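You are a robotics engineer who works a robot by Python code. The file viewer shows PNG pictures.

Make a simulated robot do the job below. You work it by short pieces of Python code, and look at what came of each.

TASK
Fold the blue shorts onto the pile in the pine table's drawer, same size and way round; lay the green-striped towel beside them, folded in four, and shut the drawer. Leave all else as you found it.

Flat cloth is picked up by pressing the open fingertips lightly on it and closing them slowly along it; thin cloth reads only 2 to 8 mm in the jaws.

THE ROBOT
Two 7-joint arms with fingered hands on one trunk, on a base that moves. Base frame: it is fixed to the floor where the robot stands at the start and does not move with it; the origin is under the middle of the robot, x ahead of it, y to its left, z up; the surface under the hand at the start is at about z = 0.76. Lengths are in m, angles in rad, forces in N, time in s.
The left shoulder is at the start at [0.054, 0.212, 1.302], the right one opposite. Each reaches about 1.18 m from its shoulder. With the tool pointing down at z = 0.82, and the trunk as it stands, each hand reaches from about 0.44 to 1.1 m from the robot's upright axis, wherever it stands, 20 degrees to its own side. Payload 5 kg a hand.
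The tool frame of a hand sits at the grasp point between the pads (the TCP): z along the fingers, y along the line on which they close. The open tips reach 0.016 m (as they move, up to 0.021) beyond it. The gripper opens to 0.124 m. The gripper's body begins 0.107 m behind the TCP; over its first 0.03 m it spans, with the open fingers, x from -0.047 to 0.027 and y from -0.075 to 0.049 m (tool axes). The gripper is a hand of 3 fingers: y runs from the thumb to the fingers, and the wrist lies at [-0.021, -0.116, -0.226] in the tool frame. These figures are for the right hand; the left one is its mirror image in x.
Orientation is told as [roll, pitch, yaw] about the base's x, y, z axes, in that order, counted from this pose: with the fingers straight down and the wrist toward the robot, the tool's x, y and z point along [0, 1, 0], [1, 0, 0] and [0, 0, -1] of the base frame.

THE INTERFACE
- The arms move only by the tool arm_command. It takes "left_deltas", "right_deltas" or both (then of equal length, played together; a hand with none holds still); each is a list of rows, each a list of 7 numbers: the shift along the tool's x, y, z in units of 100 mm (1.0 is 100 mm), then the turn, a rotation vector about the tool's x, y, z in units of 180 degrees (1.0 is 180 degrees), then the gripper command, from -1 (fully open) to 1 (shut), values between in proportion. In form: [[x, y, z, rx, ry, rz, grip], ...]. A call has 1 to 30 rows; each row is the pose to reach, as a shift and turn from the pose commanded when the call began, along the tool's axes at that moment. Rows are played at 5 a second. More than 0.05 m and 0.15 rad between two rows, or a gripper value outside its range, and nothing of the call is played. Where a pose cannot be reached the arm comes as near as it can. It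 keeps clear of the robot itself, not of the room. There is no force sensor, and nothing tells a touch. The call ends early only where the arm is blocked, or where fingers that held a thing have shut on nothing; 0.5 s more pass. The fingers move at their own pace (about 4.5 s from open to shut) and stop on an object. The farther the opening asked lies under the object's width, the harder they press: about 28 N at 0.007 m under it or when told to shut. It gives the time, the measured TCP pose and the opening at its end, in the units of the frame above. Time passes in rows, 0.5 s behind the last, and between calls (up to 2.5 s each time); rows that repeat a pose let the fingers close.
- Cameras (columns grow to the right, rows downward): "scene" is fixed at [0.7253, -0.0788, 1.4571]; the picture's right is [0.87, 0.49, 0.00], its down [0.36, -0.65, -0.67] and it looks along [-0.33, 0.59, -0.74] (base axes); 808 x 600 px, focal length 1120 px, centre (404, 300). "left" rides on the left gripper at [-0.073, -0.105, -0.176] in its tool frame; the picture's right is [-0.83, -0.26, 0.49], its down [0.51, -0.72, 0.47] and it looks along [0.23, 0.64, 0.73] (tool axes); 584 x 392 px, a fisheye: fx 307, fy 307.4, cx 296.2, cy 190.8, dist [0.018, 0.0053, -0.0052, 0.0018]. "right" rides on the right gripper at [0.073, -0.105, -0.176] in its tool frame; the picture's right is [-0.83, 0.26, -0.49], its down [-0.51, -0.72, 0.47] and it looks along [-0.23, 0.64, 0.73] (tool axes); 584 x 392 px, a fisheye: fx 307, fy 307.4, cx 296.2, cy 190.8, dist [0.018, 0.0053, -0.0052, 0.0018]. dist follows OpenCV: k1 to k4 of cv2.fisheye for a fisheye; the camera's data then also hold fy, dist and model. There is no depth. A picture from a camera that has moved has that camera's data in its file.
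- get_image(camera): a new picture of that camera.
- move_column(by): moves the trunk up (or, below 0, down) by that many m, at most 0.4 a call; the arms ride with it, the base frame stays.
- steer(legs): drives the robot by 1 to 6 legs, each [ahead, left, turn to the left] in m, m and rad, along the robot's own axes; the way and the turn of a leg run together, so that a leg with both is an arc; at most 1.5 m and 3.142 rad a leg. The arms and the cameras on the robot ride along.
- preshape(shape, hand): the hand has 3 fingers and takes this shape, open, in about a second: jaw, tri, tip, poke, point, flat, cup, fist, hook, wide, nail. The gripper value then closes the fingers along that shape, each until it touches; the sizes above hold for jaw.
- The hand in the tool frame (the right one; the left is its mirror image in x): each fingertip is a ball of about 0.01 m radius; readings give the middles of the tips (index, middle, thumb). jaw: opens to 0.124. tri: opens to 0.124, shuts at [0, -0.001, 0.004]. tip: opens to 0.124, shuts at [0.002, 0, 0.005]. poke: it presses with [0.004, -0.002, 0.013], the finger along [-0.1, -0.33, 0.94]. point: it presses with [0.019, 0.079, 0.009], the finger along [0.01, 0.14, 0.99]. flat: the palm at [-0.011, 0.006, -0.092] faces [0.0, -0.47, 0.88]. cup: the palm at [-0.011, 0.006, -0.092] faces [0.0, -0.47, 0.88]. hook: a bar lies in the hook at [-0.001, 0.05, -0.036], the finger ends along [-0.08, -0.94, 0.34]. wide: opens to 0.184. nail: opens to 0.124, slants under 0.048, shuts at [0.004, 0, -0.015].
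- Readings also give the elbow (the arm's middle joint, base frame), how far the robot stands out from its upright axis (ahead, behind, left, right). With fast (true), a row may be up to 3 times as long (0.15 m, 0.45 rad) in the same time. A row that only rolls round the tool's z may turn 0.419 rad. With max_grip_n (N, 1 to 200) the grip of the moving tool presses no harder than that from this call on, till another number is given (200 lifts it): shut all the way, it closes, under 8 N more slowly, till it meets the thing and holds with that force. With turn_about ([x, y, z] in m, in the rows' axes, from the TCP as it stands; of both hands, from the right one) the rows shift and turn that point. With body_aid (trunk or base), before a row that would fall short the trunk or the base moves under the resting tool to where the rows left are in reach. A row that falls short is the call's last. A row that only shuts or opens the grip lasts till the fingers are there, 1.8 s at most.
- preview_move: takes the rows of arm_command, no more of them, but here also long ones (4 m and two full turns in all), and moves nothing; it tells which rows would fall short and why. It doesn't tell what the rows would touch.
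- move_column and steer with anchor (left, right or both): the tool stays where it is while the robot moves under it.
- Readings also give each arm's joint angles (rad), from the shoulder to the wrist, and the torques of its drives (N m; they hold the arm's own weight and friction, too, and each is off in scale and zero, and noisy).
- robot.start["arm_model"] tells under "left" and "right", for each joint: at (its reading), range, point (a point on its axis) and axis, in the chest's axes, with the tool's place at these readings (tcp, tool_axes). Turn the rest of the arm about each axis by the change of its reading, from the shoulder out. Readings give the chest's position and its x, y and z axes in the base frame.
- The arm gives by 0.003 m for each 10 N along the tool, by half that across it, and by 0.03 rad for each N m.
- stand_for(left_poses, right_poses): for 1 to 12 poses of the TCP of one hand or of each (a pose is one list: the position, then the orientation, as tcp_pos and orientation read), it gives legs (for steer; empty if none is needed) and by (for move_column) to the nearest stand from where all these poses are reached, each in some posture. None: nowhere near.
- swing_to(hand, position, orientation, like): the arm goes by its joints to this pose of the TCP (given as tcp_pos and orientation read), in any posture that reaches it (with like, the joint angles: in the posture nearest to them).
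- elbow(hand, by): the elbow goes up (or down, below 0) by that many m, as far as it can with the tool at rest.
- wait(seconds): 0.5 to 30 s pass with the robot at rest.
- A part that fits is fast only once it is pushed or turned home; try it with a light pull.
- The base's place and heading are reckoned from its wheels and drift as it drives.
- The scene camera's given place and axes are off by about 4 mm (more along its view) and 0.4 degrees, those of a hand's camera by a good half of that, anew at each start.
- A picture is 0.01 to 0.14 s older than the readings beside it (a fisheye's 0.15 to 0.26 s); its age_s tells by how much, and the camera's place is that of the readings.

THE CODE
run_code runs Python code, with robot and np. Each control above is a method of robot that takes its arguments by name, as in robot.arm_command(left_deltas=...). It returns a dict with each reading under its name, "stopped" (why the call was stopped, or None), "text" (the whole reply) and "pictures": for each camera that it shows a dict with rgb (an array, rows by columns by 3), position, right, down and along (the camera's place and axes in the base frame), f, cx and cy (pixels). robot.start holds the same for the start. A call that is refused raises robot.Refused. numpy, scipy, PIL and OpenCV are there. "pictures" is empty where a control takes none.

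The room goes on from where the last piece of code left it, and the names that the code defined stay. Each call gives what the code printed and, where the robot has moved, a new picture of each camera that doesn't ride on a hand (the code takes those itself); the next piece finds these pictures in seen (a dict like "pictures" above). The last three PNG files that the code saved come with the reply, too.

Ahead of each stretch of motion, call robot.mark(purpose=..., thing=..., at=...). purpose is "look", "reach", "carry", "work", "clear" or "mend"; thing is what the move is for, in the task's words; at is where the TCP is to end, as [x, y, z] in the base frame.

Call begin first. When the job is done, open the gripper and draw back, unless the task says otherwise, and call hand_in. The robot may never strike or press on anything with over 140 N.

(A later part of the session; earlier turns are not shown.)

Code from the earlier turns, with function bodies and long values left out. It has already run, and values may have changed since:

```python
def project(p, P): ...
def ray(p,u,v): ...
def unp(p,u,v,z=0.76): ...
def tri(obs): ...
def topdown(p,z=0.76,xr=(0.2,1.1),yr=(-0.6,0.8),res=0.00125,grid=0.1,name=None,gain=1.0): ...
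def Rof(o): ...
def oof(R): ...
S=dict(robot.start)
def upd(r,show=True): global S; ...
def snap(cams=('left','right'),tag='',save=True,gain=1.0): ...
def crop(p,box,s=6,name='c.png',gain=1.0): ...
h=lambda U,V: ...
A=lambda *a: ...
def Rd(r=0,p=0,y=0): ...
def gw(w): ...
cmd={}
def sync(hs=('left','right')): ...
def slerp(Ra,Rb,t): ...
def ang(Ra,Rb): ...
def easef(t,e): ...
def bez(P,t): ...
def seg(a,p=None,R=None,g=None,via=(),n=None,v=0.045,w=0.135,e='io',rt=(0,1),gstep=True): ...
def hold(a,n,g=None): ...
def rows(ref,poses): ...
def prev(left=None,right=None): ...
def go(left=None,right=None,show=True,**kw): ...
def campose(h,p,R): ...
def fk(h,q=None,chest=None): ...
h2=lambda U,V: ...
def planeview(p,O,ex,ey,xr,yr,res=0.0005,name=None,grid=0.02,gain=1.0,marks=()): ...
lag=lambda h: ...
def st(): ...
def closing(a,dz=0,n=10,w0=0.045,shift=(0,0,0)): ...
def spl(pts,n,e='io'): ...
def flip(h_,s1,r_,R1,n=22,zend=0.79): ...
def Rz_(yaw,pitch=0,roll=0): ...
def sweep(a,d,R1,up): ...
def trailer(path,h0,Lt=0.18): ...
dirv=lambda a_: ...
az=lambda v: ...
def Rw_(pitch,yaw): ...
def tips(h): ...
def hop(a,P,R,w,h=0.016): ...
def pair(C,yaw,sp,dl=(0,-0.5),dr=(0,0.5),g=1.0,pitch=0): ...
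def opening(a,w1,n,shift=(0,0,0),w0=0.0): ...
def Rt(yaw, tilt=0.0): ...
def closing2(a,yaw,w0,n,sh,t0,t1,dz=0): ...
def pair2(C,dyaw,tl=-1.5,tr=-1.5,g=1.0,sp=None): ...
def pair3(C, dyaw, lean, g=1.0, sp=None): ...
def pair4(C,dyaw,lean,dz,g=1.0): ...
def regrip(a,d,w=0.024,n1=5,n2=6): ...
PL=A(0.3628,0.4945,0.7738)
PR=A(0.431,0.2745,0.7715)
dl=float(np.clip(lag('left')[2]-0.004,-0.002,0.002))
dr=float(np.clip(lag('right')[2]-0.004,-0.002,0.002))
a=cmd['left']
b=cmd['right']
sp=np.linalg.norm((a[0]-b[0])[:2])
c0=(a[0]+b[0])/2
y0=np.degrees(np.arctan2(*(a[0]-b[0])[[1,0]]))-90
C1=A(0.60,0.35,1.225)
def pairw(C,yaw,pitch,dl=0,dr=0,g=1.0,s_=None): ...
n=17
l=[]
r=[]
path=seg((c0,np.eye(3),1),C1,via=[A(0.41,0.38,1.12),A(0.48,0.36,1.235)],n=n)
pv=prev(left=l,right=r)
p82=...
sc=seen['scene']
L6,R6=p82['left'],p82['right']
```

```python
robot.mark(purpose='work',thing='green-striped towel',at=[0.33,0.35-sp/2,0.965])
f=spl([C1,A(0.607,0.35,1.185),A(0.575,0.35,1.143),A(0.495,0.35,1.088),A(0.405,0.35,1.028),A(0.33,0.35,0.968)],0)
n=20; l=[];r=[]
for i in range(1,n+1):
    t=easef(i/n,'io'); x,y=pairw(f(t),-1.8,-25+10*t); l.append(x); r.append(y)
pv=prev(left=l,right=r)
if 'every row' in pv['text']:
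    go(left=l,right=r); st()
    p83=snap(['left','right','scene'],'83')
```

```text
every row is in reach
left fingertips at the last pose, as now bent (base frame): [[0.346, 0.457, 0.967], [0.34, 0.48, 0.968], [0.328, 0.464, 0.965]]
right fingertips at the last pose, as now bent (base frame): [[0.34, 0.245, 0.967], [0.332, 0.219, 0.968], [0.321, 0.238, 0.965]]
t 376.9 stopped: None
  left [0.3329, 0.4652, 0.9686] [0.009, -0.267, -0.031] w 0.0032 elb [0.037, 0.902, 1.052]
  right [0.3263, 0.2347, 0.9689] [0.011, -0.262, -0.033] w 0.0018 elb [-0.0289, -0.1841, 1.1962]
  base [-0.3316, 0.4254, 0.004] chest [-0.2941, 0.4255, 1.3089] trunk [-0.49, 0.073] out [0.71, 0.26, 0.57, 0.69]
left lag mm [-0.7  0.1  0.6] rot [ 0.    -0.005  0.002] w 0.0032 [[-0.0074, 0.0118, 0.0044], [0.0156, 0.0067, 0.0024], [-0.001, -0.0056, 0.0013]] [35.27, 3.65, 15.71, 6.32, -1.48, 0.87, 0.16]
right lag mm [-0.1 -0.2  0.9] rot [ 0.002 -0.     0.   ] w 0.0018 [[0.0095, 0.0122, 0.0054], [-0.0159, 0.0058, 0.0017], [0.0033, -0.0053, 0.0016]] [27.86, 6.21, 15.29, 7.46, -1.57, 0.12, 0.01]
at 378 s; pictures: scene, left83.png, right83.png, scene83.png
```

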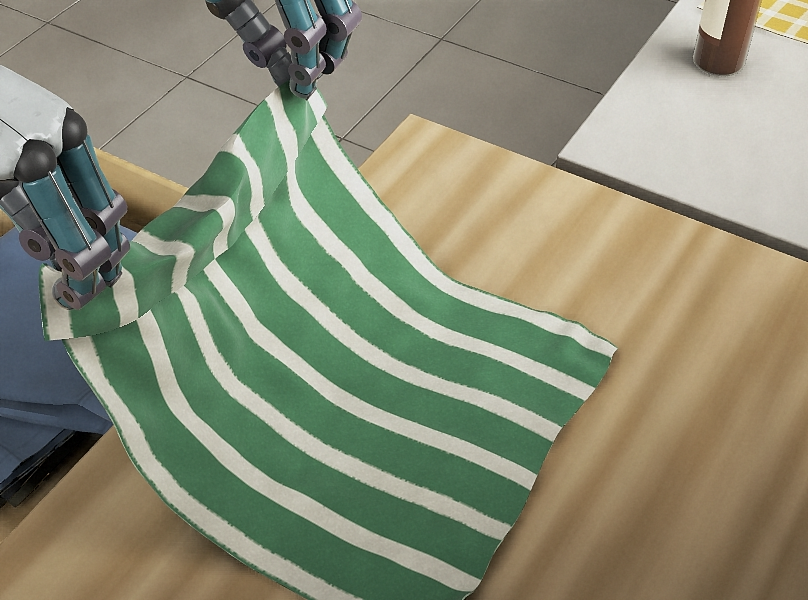

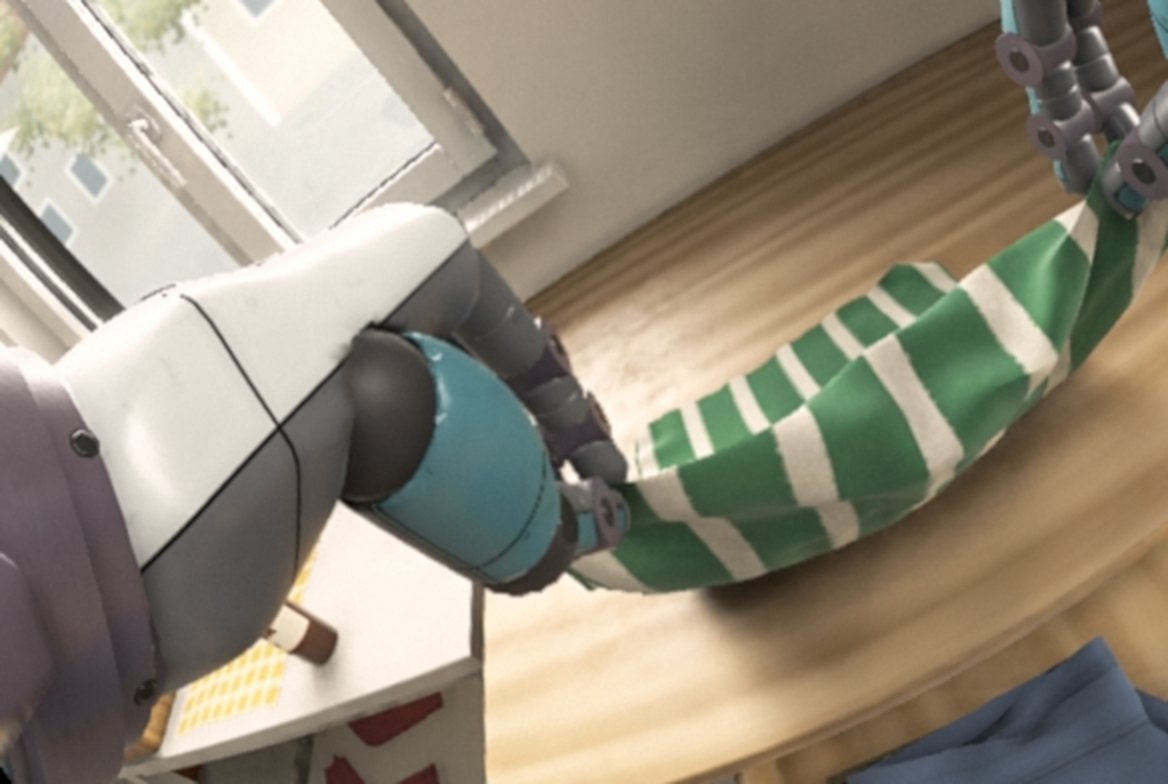

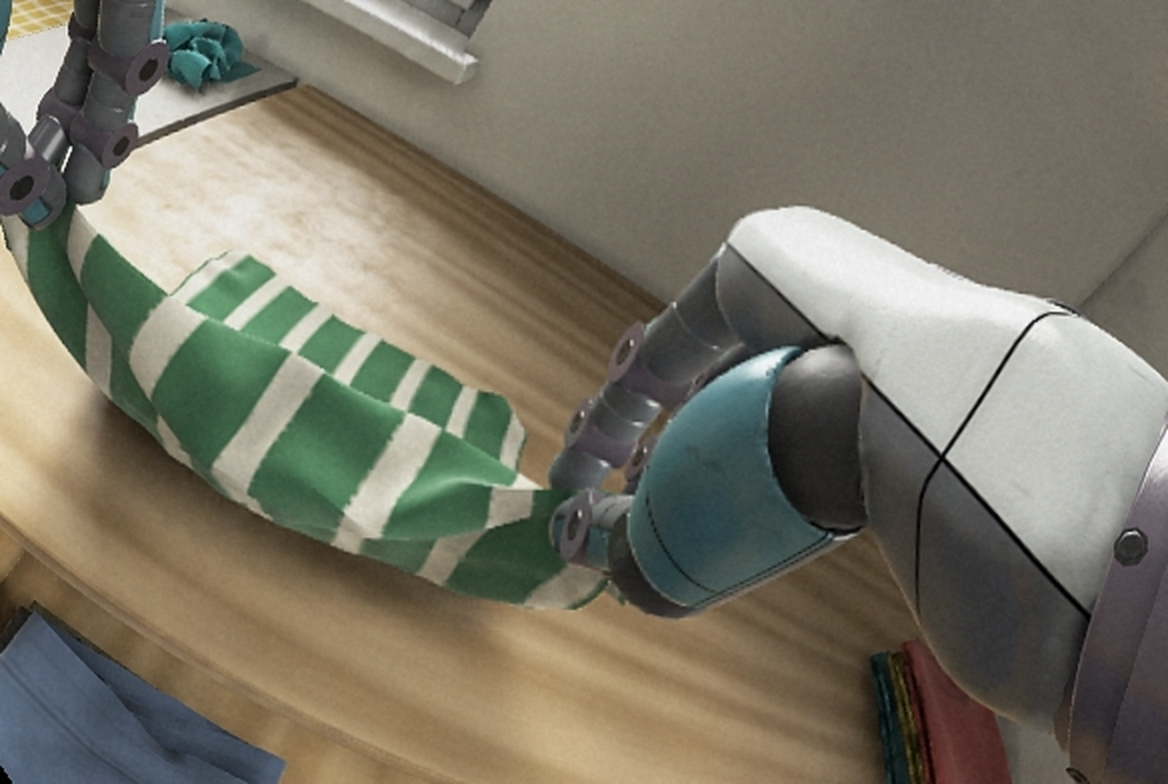

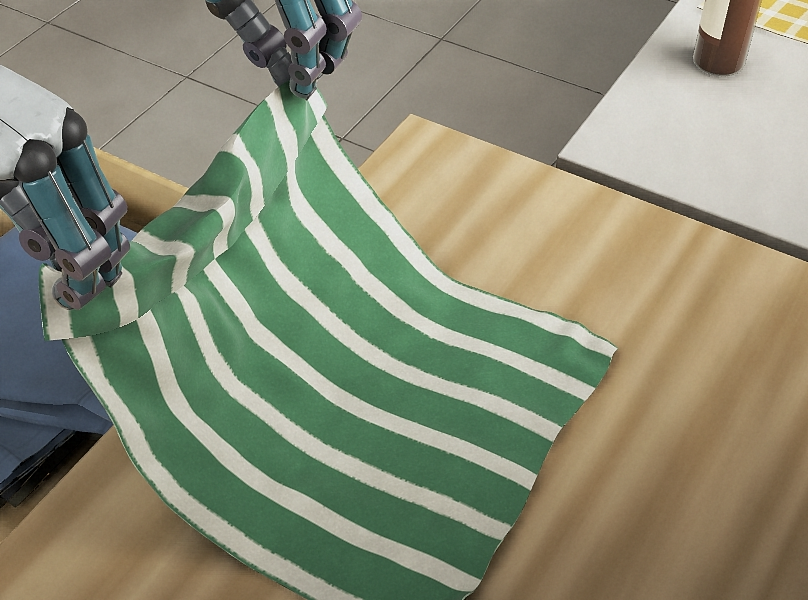

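```python
sc=p83['scene']; L6,R6=p83['left'],p83['right']
topdown(sc,0.763,(0.3,0.68),(0.12,0.58),0.0006,0.05,'td.png')
print('scene tail',[unp(sc,*p,0.763) for p in [(616,349),(590,393),(557,434),(531,483),(506,533),(475,587)]])
print('left cam',[unp(L6,*h2(*p),0.763) for p in [(636,432),(688,405),(738,378),(783,348),(828,318),(872,290),(925,262)]])
print('right cam',[unp(R6,*h2(*p),0.763) for p in [(226,251),(282,281),(326,311),(372,337),(422,362),(468,390),(520,420)]])
# strip corners
for z in (0.92,0.93,0.94,0.95): print(z,unp(sc,49,340,z),unp(sc,328,108,z),unp(sc,318,124,z))
print('B edge',tri([(L6,*h2(880,345)),(R6,*h2(308,364))]),tri([(L6,*h2(975,273)),(R6,*h2(425,420))]),tri([(L6,*h2(790,413)),(R6,*h2(182,303))]))
crop(sc,(20,230,180,360),6,'c1.png',1.3); crop(sc,(230,50,360,160),7,'c2.png',1.1)
```

```text
scene tail [array([0.594, 0.507, 0.763]), array([0.593, 0.456, 0.763]), array([0.586, 0.408, 0.763]), array([0.587, 0.358, 0.763]), array([0.589, 0.312, 0.763]), array([0.589, 0.264, 0.763])]
left cam [array([0.606, 0.506, 0.763]), array([0.6  , 0.452, 0.763]), array([0.595, 0.402, 0.763]), array([0.597, 0.355, 0.763]), array([0.598, 0.307, 0.763]), array([0.597, 0.26 , 0.763]), array([0.589, 0.206, 0.763])]
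right cam [array([0.587, 0.516, 0.763]), array([0.591, 0.457, 0.763]), array([0.586, 0.408, 0.763]), array([0.587, 0.362, 0.763]), array([0.591, 0.314, 0.763]), array([0.589, 0.267, 0.763]), array([0.587, 0.214, 0.763])]
0.92 [0.31  0.208 0.92 ] [0.34  0.491 0.92 ] [0.344 0.471 0.92 ]
0.93 [0.318 0.203 0.93 ] [0.347 0.481 0.93 ] [0.351 0.461 0.93 ]
0.94 [0.326 0.198 0.94 ] [0.355 0.47  0.94 ] [0.358 0.451 0.94 ]
0.95 [0.333 0.192 0.95 ] [0.362 0.46  0.95 ] [0.365 0.441 0.95 ]
B edge (array([0.341, 0.348, 0.952]), [0.0019803533598416103, 0.001980353359841785]) (array([0.344, 0.301, 0.953]), [0.0016133845473526333, 0.0016133845473526595]) (array([0.317, 0.39 , 0.971]), [0.0023131866197495894, 0.002313186619749795])
at 378 s; pictures: td.png, c1.png, c2.png
```

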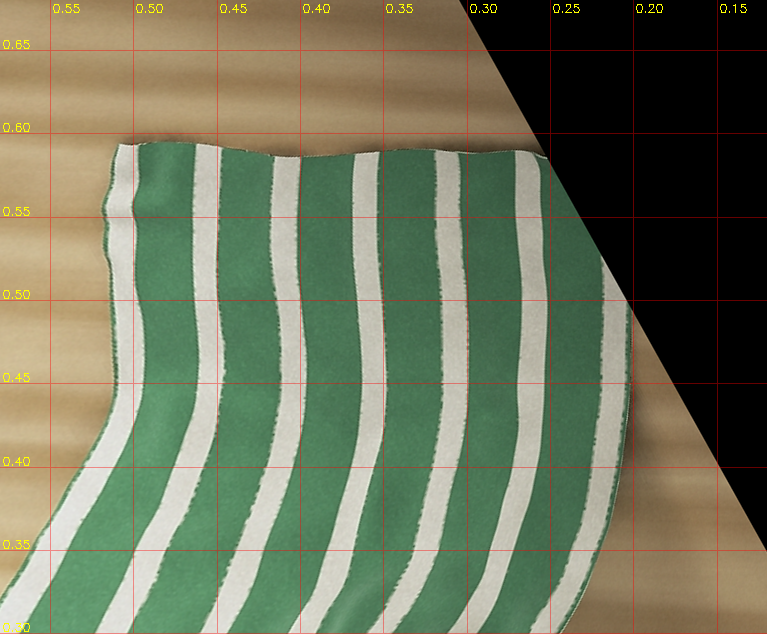

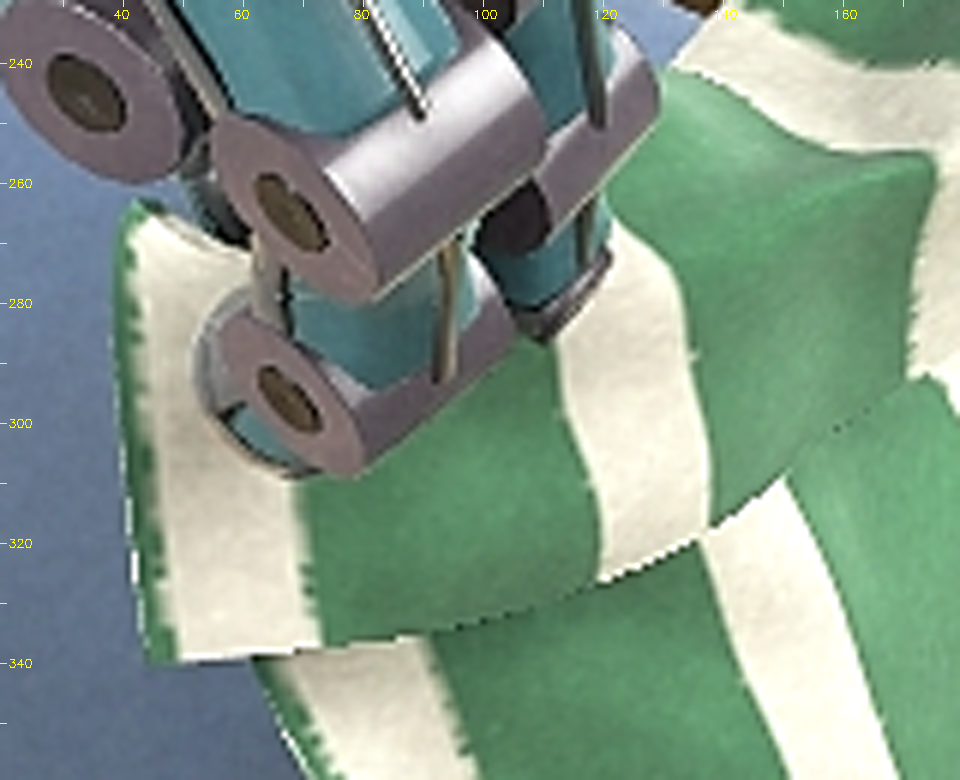

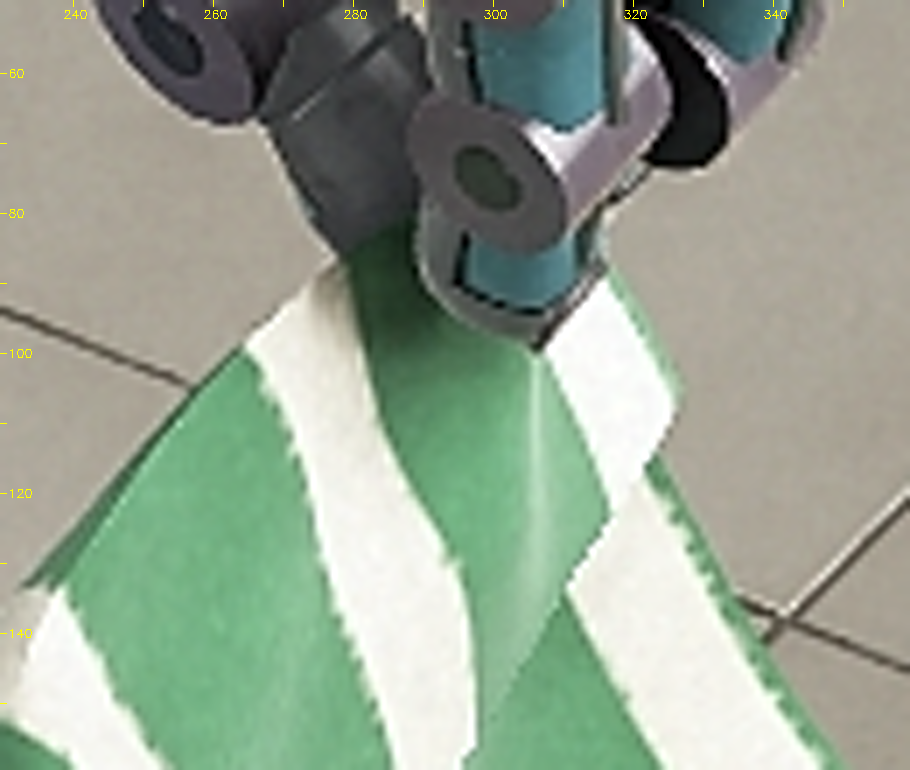

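```python
def ony(p,u,v,y):
    d=ray(p,u,v); d=d if np.ndim(d)==1 else d[0]; o=p['position']; return o+d*(y-o[1])/d[1]
le=[(616,349,.507),(585,328,.513),(545,312,.513),(500,297,.511),(460,282,.51),(435,262,.509),(410,233,.507),(385,204,.505),(360,170,.503),(340,143,.501),(322,116,.499)]
Q=np.array([ony(sc,u,v,y) for u,v,y in le]); print(Q); print(np.linalg.norm(np.diff(Q,axis=0),axis=1).sum())
print('strip corner L',ony(sc,326,108,0.497))
re=[(305,599,.203),(260,570,.203),(215,540,.203),(180,515,.204),(152,487,.205),(130,455,.205),(110,420,.206),(88,385,.206),(63,340,.207)]
Q=np.array([ony(sc,u,v,y) for u,v,y in re]); print(Q); print(np.linalg.norm(np.diff(Q,axis=0),axis=1).sum())
print('strip R',ony(sc,45,339,0.205),ony(sc,41,266,0.207))
print('tcp in scene',project(sc,cmd['right'][0]),project(sc,cmd['left'][0]))
```

```text
[[0.594 0.507 0.763]
 [0.564 0.513 0.766]
 [0.528 0.513 0.766]
 [0.488 0.511 0.765]
 [0.451 0.51  0.765]
 [0.427 0.509 0.778]
 [0.404 0.507 0.803]
 [0.382 0.505 0.827]
 [0.36  0.503 0.857]
 [0.343 0.501 0.88 ]
 [0.329 0.499 0.903]]
0.32987852293124265
strip corner L [0.335 0.497 0.914]
[[0.491 0.203 0.757]
 [0.455 0.203 0.765]
 [0.419 0.203 0.775]
 [0.39  0.204 0.782]
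 [0.368 0.205 0.8  ]
 [0.356 0.205 0.83 ]
 [0.346 0.206 0.862]
 [0.336 0.206 0.893]
 [0.325 0.207 0.93 ]]
0.2690753740201396
strip R [0.311 0.205 0.925] [0.329 0.207 0.997]
tcp in scene [ 80.706 269.378] [297.64   71.967]
at 378 s; pictures: none, as the robot has not moved
```

```python
st()
print(cmd['left'][0], cmd['right'][0])
P=snap(['scene','left','right'],'c0',True)
```

```text
left lag mm [-0.7  0.1  0.6] rot [ 0.    -0.005  0.002] w 0.0032 [[-0.0074, 0.0118, 0.0044], [0.0156, 0.0067, 0.0024], [-0.001, -0.0056, 0.0013]] [35.27, 3.65, 15.71, 6.32, -1.48, 0.87, 0.16]
right lag mm [-0.1 -0.2  0.9] rot [ 0.002 -0.     0.   ] w 0.0018 [[0.0095, 0.0122, 0.0054], [-0.0159, 0.0058, 0.0017], [0.0033, -0.0053, 0.0016]] [27.86, 6.21, 15.29, 7.46, -1.57, 0.12, 0.01]
[0.334 0.465 0.968] [0.326 0.235 0.968]
at 378 s; pictures: scenec0.png, leftc0.png, rightc0.png
```

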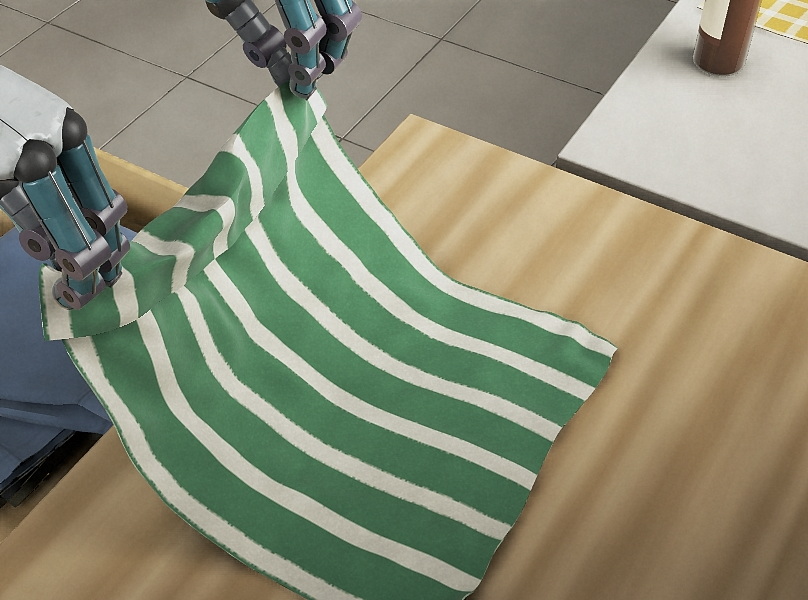

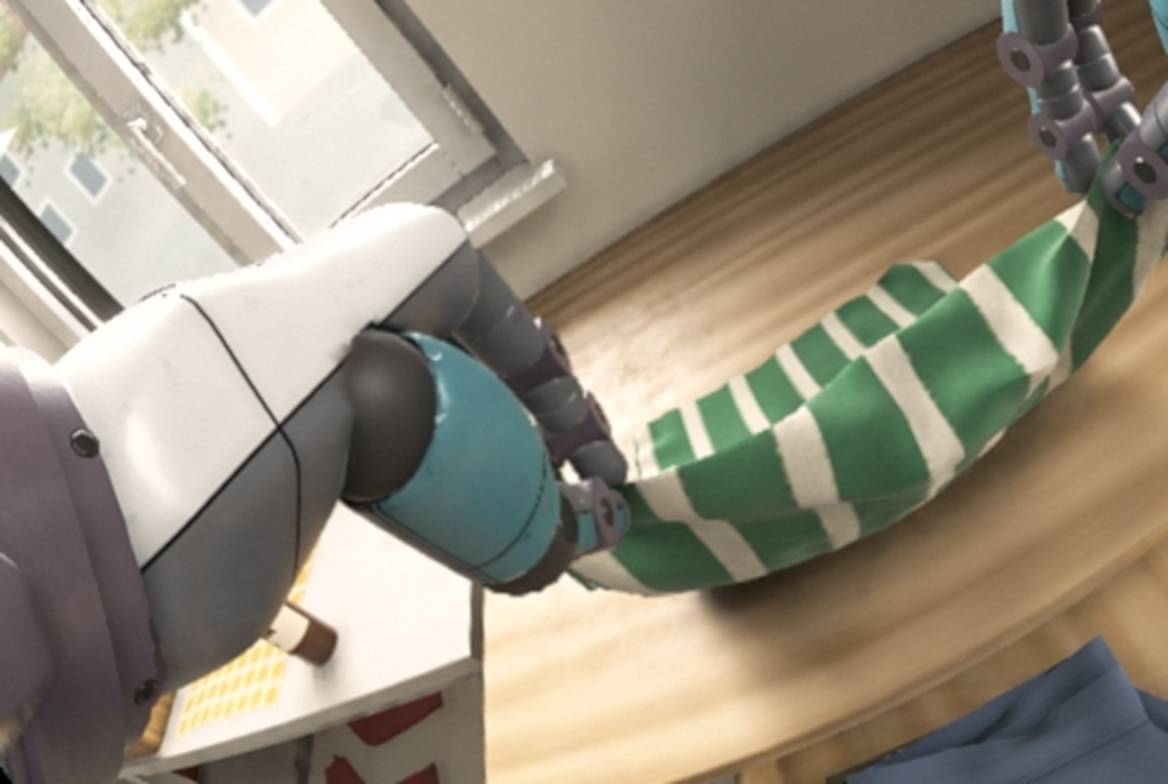

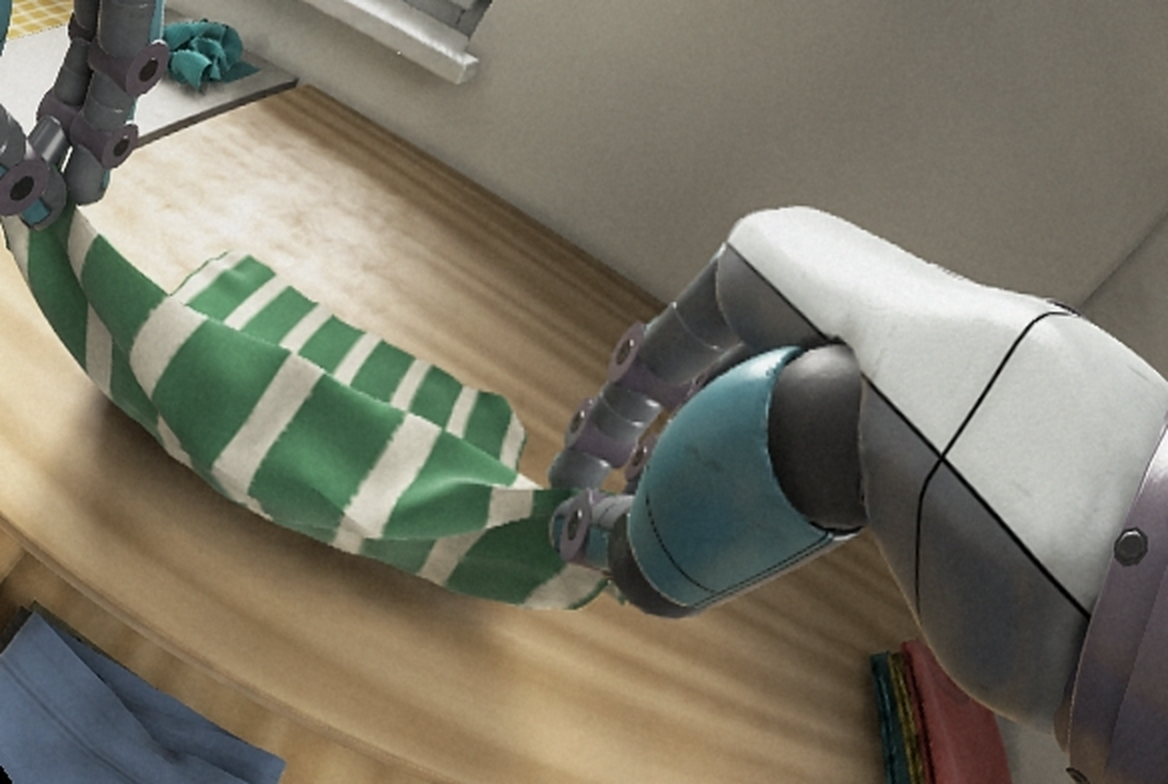

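```python
f=spl([(0.33,0.35,0.968),(0.352,0.356,0.941),(0.41,0.358,0.913),(0.468,0.358,0.879)],0)
n=13; L=[];Rr=[]
for i in range(1,n+1):
    e=easef(i/n,'io'); l,r=pairw(f(e),-1.8,-15-10*e); L.append(l); Rr.append(r)
pv=prev(left=L,right=Rr)
if 'every row' in pv['text']:
    robot.mark(purpose='work',thing='green-striped towel',at=[0.468,0.358,0.879])
    go(left=L,right=Rr); st()
    P=snap(['scene','left','right'],'c1',True)
```

```text
every row is in reach
left fingertips at the last pose, as now bent (base frame): [[0.484, 0.465, 0.881], [0.478, 0.488, 0.88], [0.466, 0.472, 0.876]]
right fingertips at the last pose, as now bent (base frame): [[0.478, 0.253, 0.88], [0.47, 0.227, 0.88], [0.46, 0.246, 0.875]]
t 380.7 stopped: None
  left [0.4718, 0.4728, 0.8793] [0.012, -0.434, -0.033] w 0.0032 elb [0.0402, 0.8751, 1.0271]
  right [0.4652, 0.2427, 0.8795] [0.019, -0.438, -0.035] w 0.0018 elb [0.017, -0.1291, 1.1371]
  base [-0.3316, 0.4254, 0.004] chest [-0.2931, 0.4258, 1.308] trunk [-0.49, 0.073] out [0.84, 0.26, 0.54, 0.64]
left lag mm [ 0.2 -0.3  0.3] rot [-0.002  0.002  0.001] w 0.0032 [[-0.0074, 0.0118, 0.0044], [0.0156, 0.0067, 0.0024], [-0.001, -0.0064, 0.0016]] [38.59, 4.11, 17.55, 9.04, -1.35, 0.63, 0.22]
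right lag mm [ 0.8 -0.2  0.5] rot [ 0.004 -0.002  0.002] w 0.0018 [[0.0095, 0.0122, 0.0054], [-0.0159, 0.0058, 0.0017], [0.0033, -0.0053, 0.0016]] [32.96, 7.7, 16.76, 7.96, -1.63, 0.04, 0.09]
at 382 s; pictures: scene, scenec1.png, leftc1.png, rightc1.png
```

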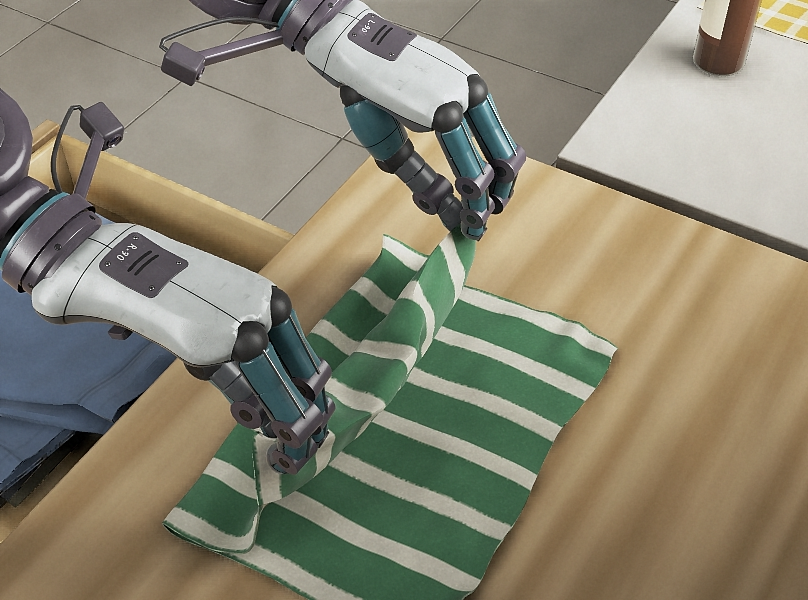

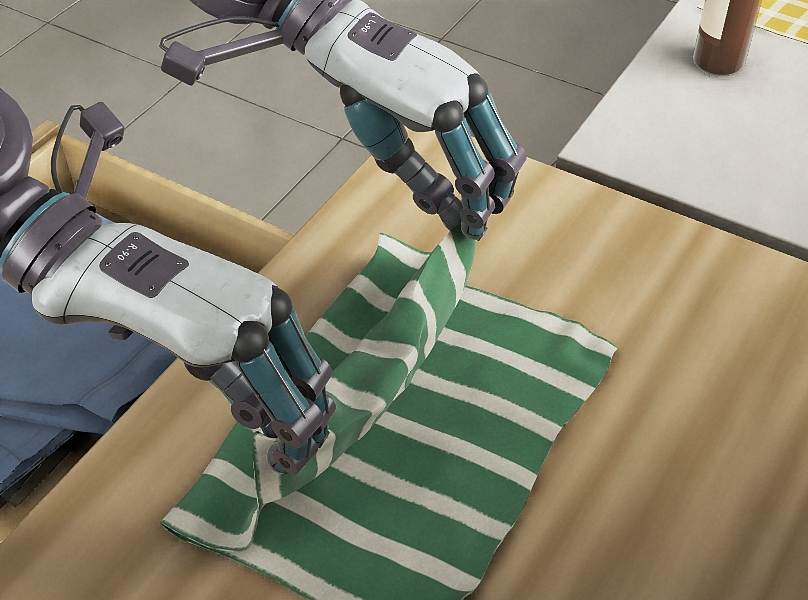

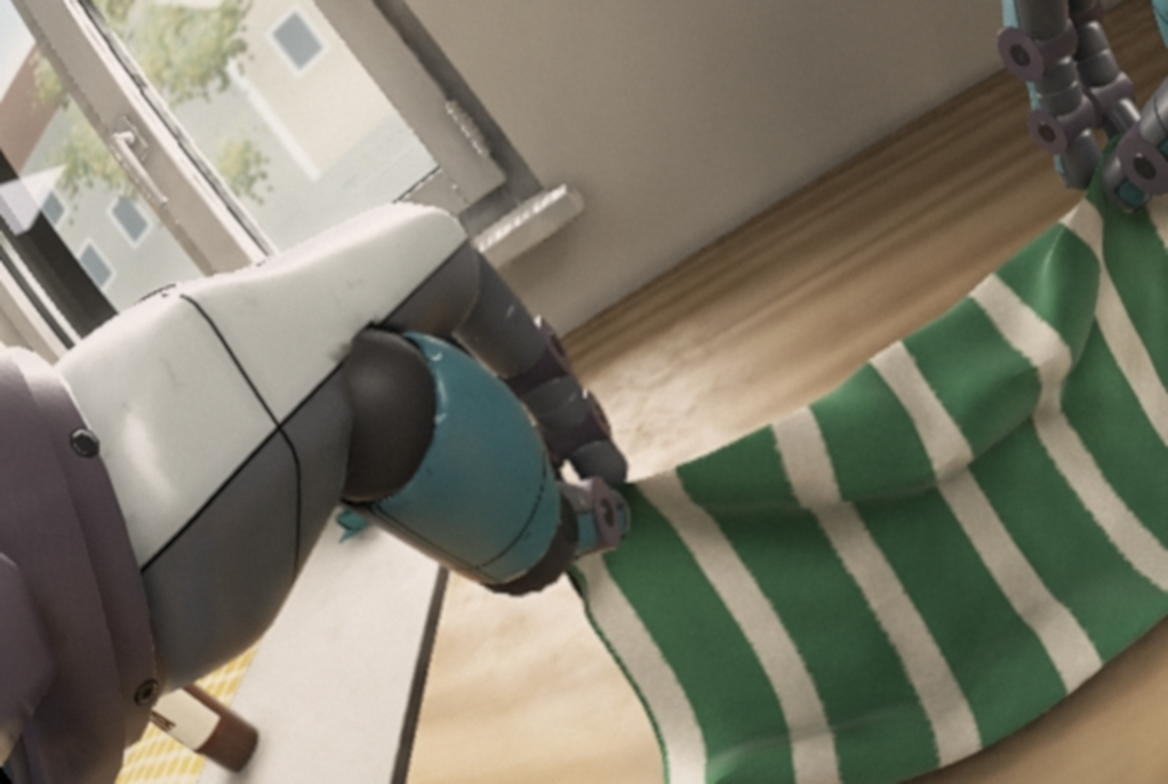

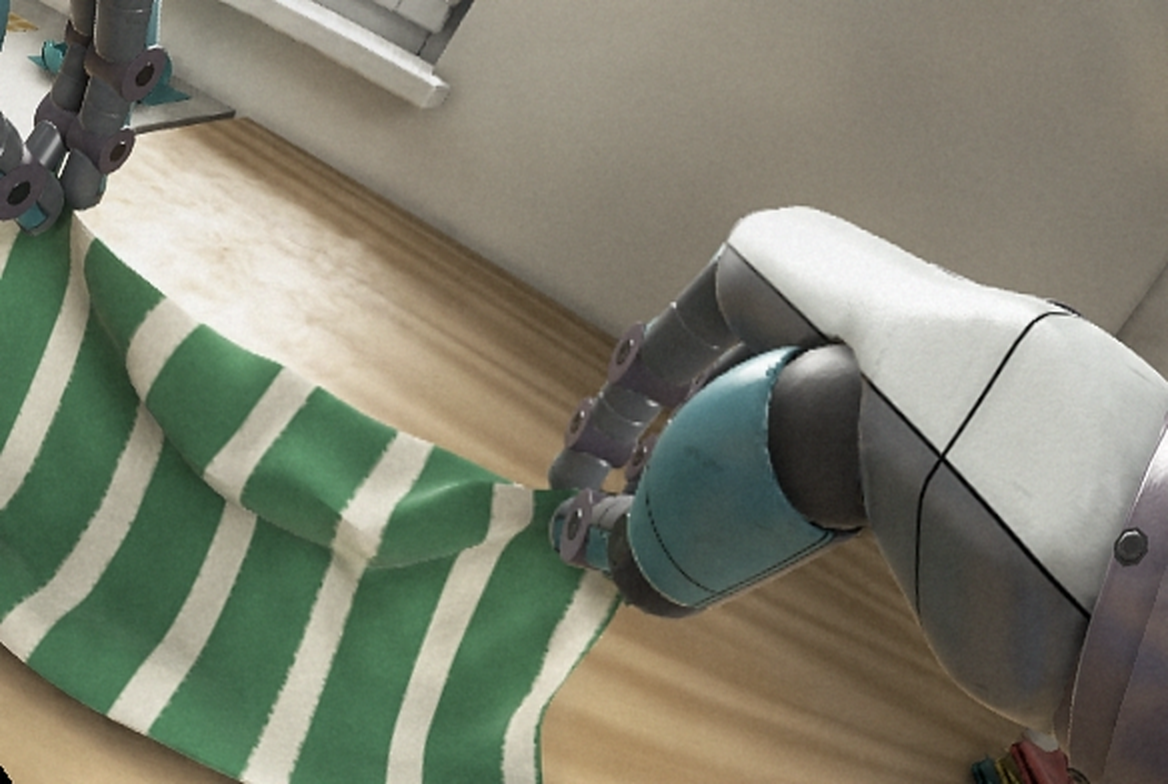

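```python
p=P['scene']
for nm,uv,z in [('foldR',(163,524),0.767),('foldL',(380,235),0.767),('fold s2',(203,474),0.767),('fold s6',(350,283),0.767),('tailL',(616,351),0.763),('tail s4',(533,480),0.763),('tail s2',(478,584),0.763),('sideL',(466,287),0.763),('sideR',(300,597),0.763),('sideR2',(215,556),0.763)]:
    print(nm,np.round(unp(p,*uv,z),3))
topdown(p,0.764,(0.28,0.68),(0.12,0.60),0.0005,0.05,'td.png')
crop(p,(150,400,380,600),4,'c.png')
crop(p,(340,200,540,400),4,'c2.png')
```

```text
foldR [0.376 0.199 0.767]
foldL [0.364 0.524 0.767]
fold s2 [0.376 0.246 0.767]
fold s6 [0.371 0.462 0.767]
tailL [0.594 0.505 0.763]
tail s4 [0.587 0.362 0.763]
tail s2 [0.59  0.267 0.763]
sideL [0.457 0.509 0.763]
sideR [0.489 0.2   0.763]
sideR2 [0.421 0.198 0.763]
at 382 s; pictures: td.png, c.png, c2.png
```

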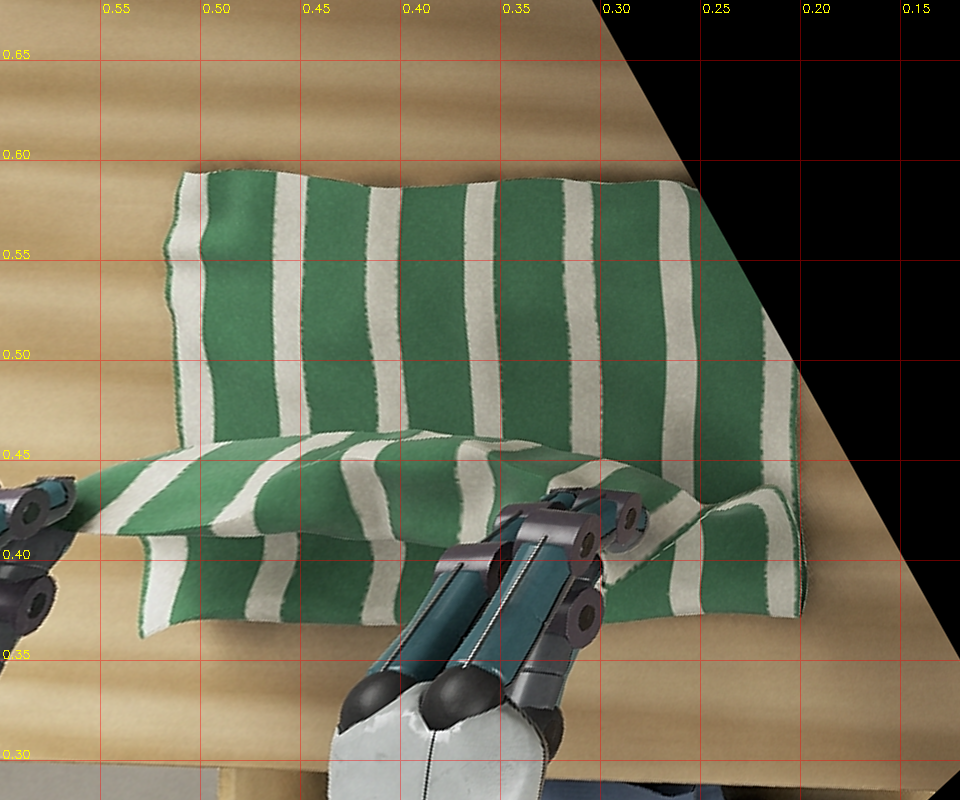

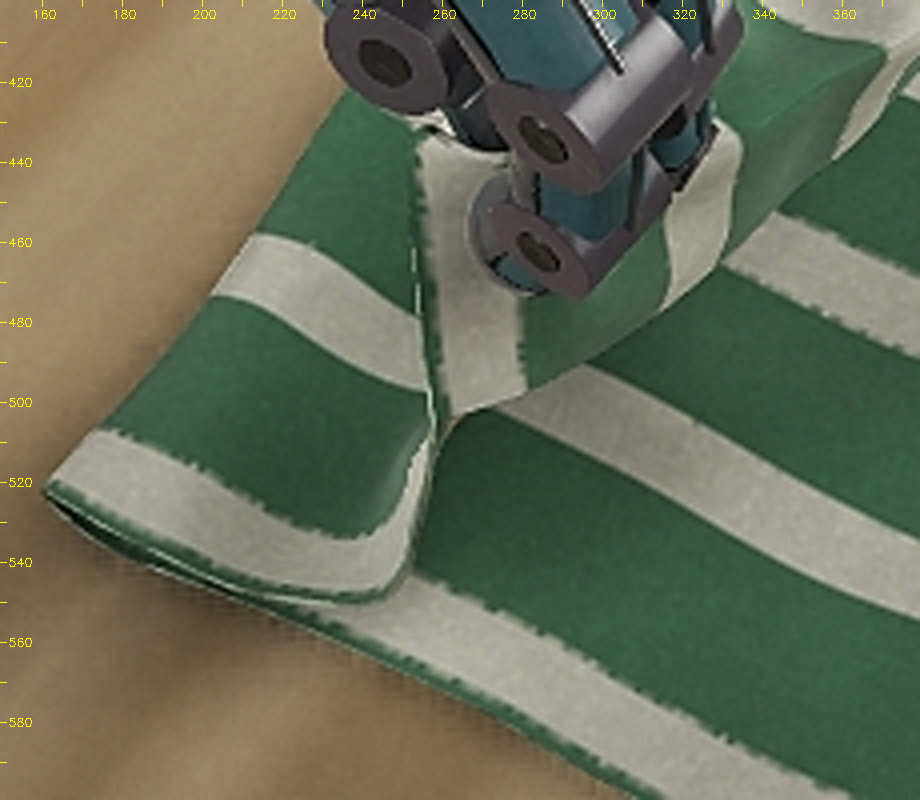

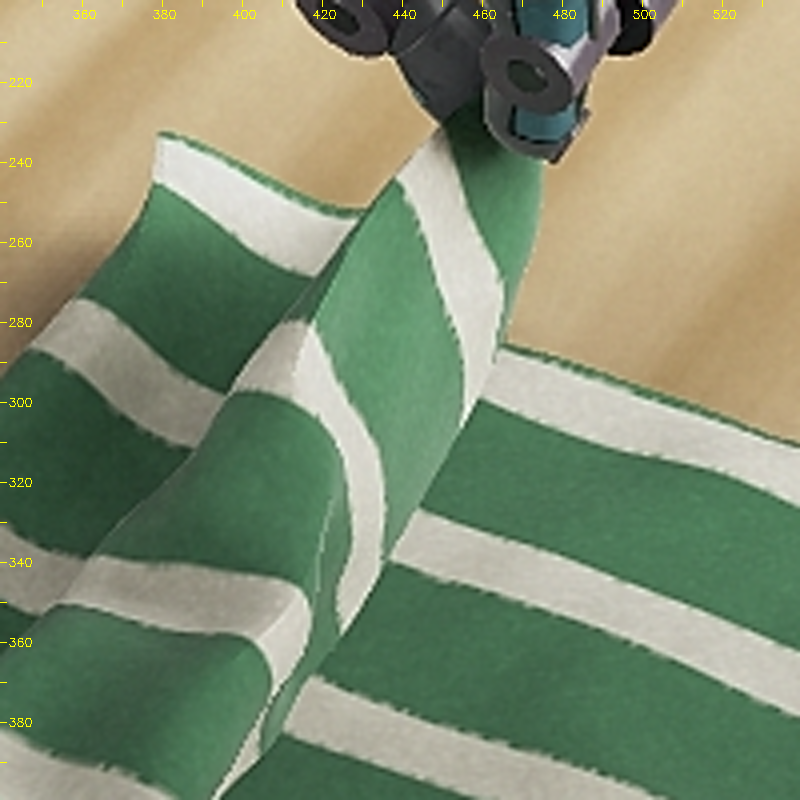

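```python
f1=spl([(0.468,0.358,0.879),(0.42,0.358,0.923),(0.378,0.358,0.950),(0.348,0.357,0.950)],0)
f2=spl([(0.348,0.357,0.950),(0.362,0.357,0.935),(0.42,0.357,0.893),(0.485,0.357,0.834)],0)
L=[];Rr=[]
for i in range(1,10):
    l,r=pairw(f1(easef(i/9,'io')),-1.8,-25); L.append(l); Rr.append(r)
for i in range(1,14):
    e=easef(i/13,'io'); l,r=pairw(f2(e),-1.8,-25-5*e); L.append(l); Rr.append(r)
pv=prev(left=L,right=Rr)
if 'every row' in pv['text']:
    robot.mark(purpose='mend',thing='green-striped towel',at=[0.485,0.357,0.834])
    go(left=L,right=Rr); st()
    P=snap(['scene','left','right'],'c2',True)
    p=P['scene']; topdown(p,0.764,(0.28,0.68),(0.12,0.60),0.0005,0.05,'td.png')
```

```text
every row is in reach
left fingertips at the last pose, as now bent (base frame): [[0.501, 0.464, 0.837], [0.495, 0.487, 0.836], [0.484, 0.471, 0.83]]
right fingertips at the last pose, as now bent (base frame): [[0.495, 0.252, 0.837], [0.487, 0.226, 0.836], [0.477, 0.245, 0.83]]
t 386.7 stopped: None
  left [0.4882, 0.4714, 0.8335] [0.018, -0.527, -0.04] w 0.0032 elb [0.027, 0.8631, 1.004]
  right [0.4814, 0.2419, 0.8347] [0.016, -0.526, -0.033] w 0.0018 elb [0.0158, -0.1143, 1.1068]
  base [-0.3317, 0.4254, 0.004] chest [-0.2939, 0.4256, 1.3086] trunk [-0.49, 0.073] out [0.86, 0.26, 0.53, 0.62]
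left lag mm [-0.4 -0.7 -0.5] rot [-0.    -0.004 -0.004] w 0.0032 [[-0.0074, 0.0118, 0.0044], [0.0156, 0.0067, 0.0024], [-0.001, -0.0064, 0.0016]] [39.81, 3.09, 17.23, 9.67, -1.51, 0.67, 0.27]
right lag mm [0.  0.  0.7] rot [-0.002 -0.003  0.002] w 0.0018 [[0.0095, 0.0122, 0.0054], [-0.0159, 0.0058, 0.0017], [0.0033, -0.0053, 0.0016]] [35.08, 7.27, 16.05, 9.12, -1.63, -0.27, 0.06]
at 387 s; pictures: scene, leftc2.png, rightc2.png, td.png
```

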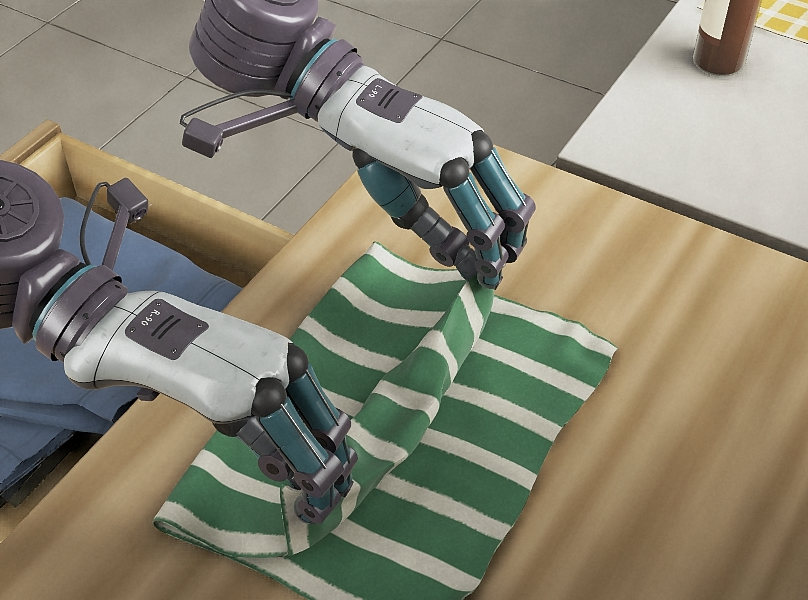

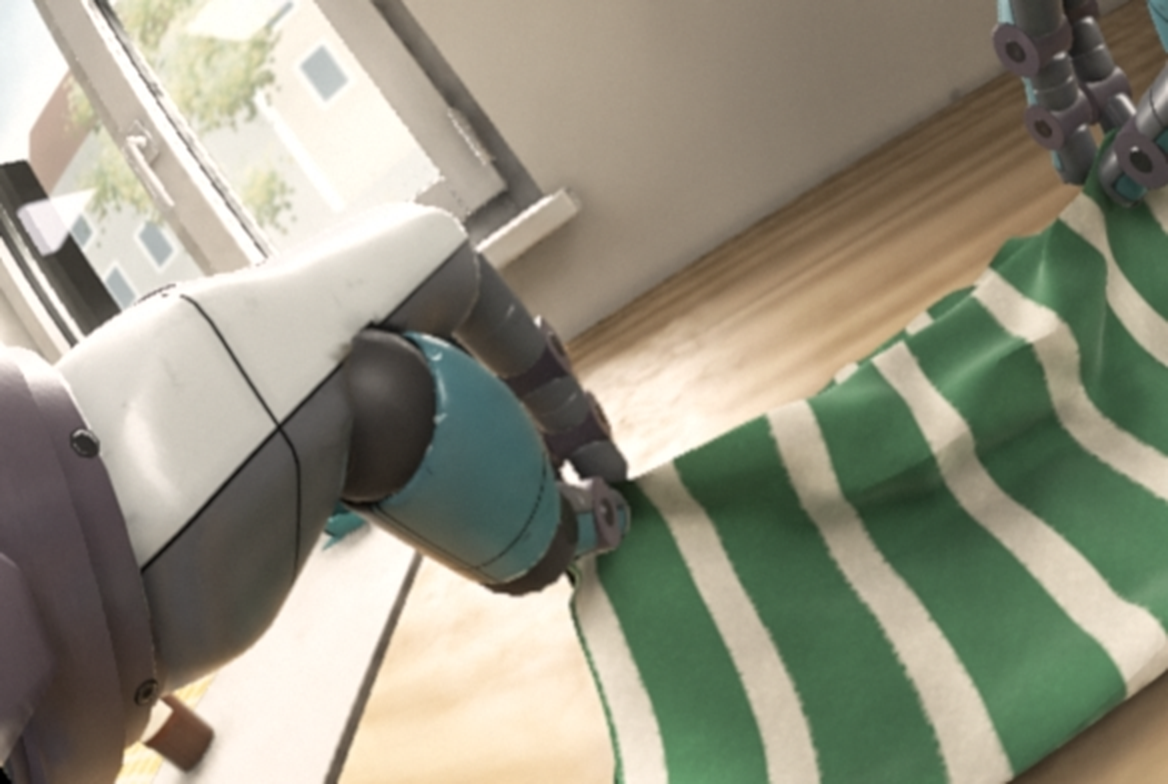

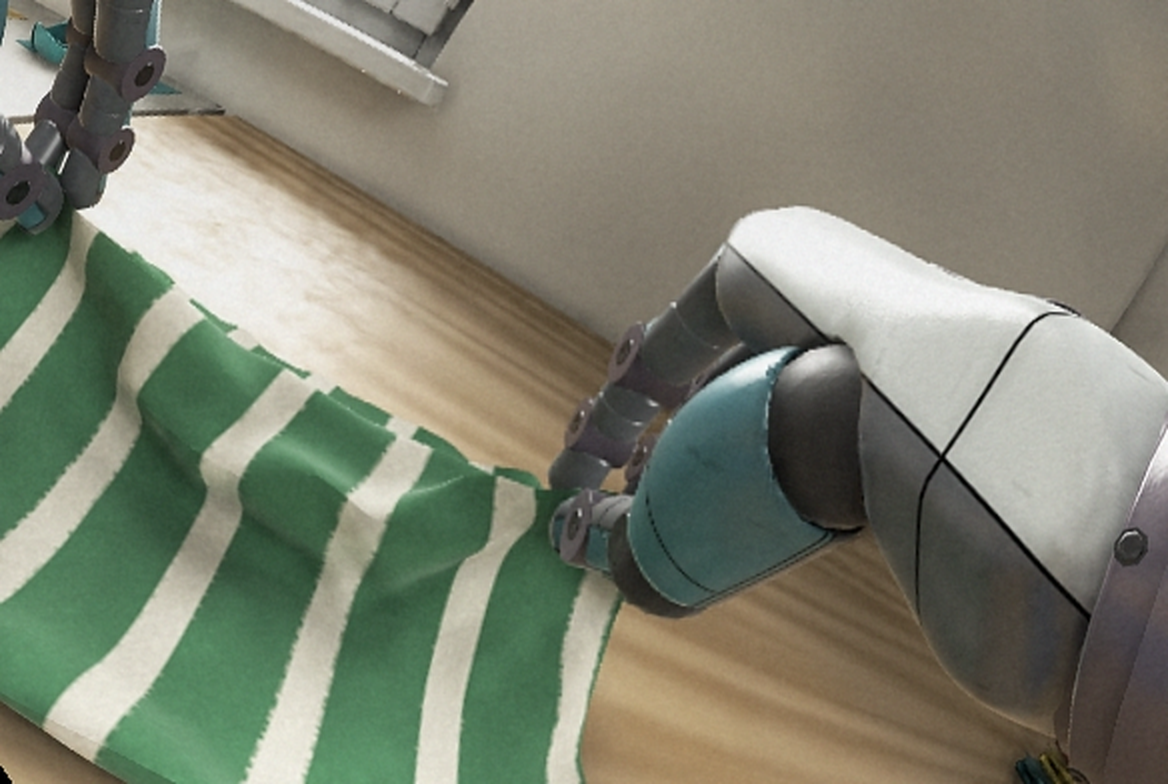

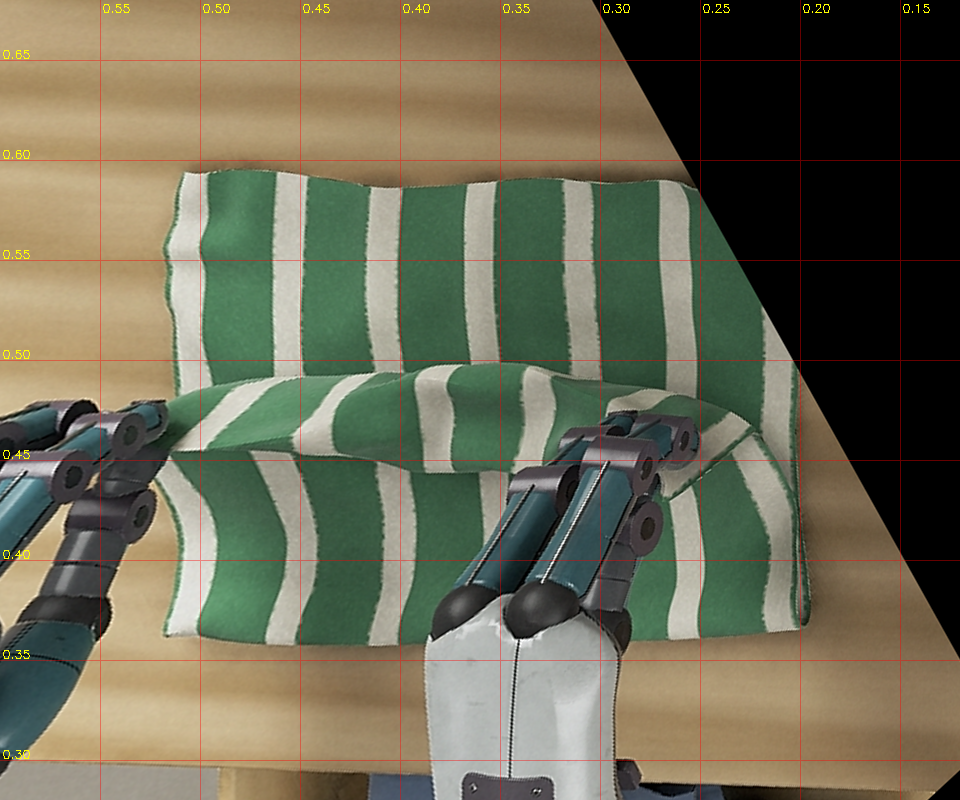

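```python
p=P['scene']
crop(p,(240,430,440,600),5,'c.png')
crop(p,(360,240,540,450),5,'c2.png')
for h in ('left','right'):
    print(h, project(p,cmd[h][0]), np.round(tips(h),3))
```

```text
left [484.32  269.556] [[0.5   0.464 0.836]
 [0.496 0.487 0.835]
 [0.483 0.471 0.829]]
right [316.99  488.648] [[0.495 0.251 0.836]
 [0.487 0.226 0.836]
 [0.478 0.245 0.831]]
at 387 s; pictures: c.png, c2.png
```

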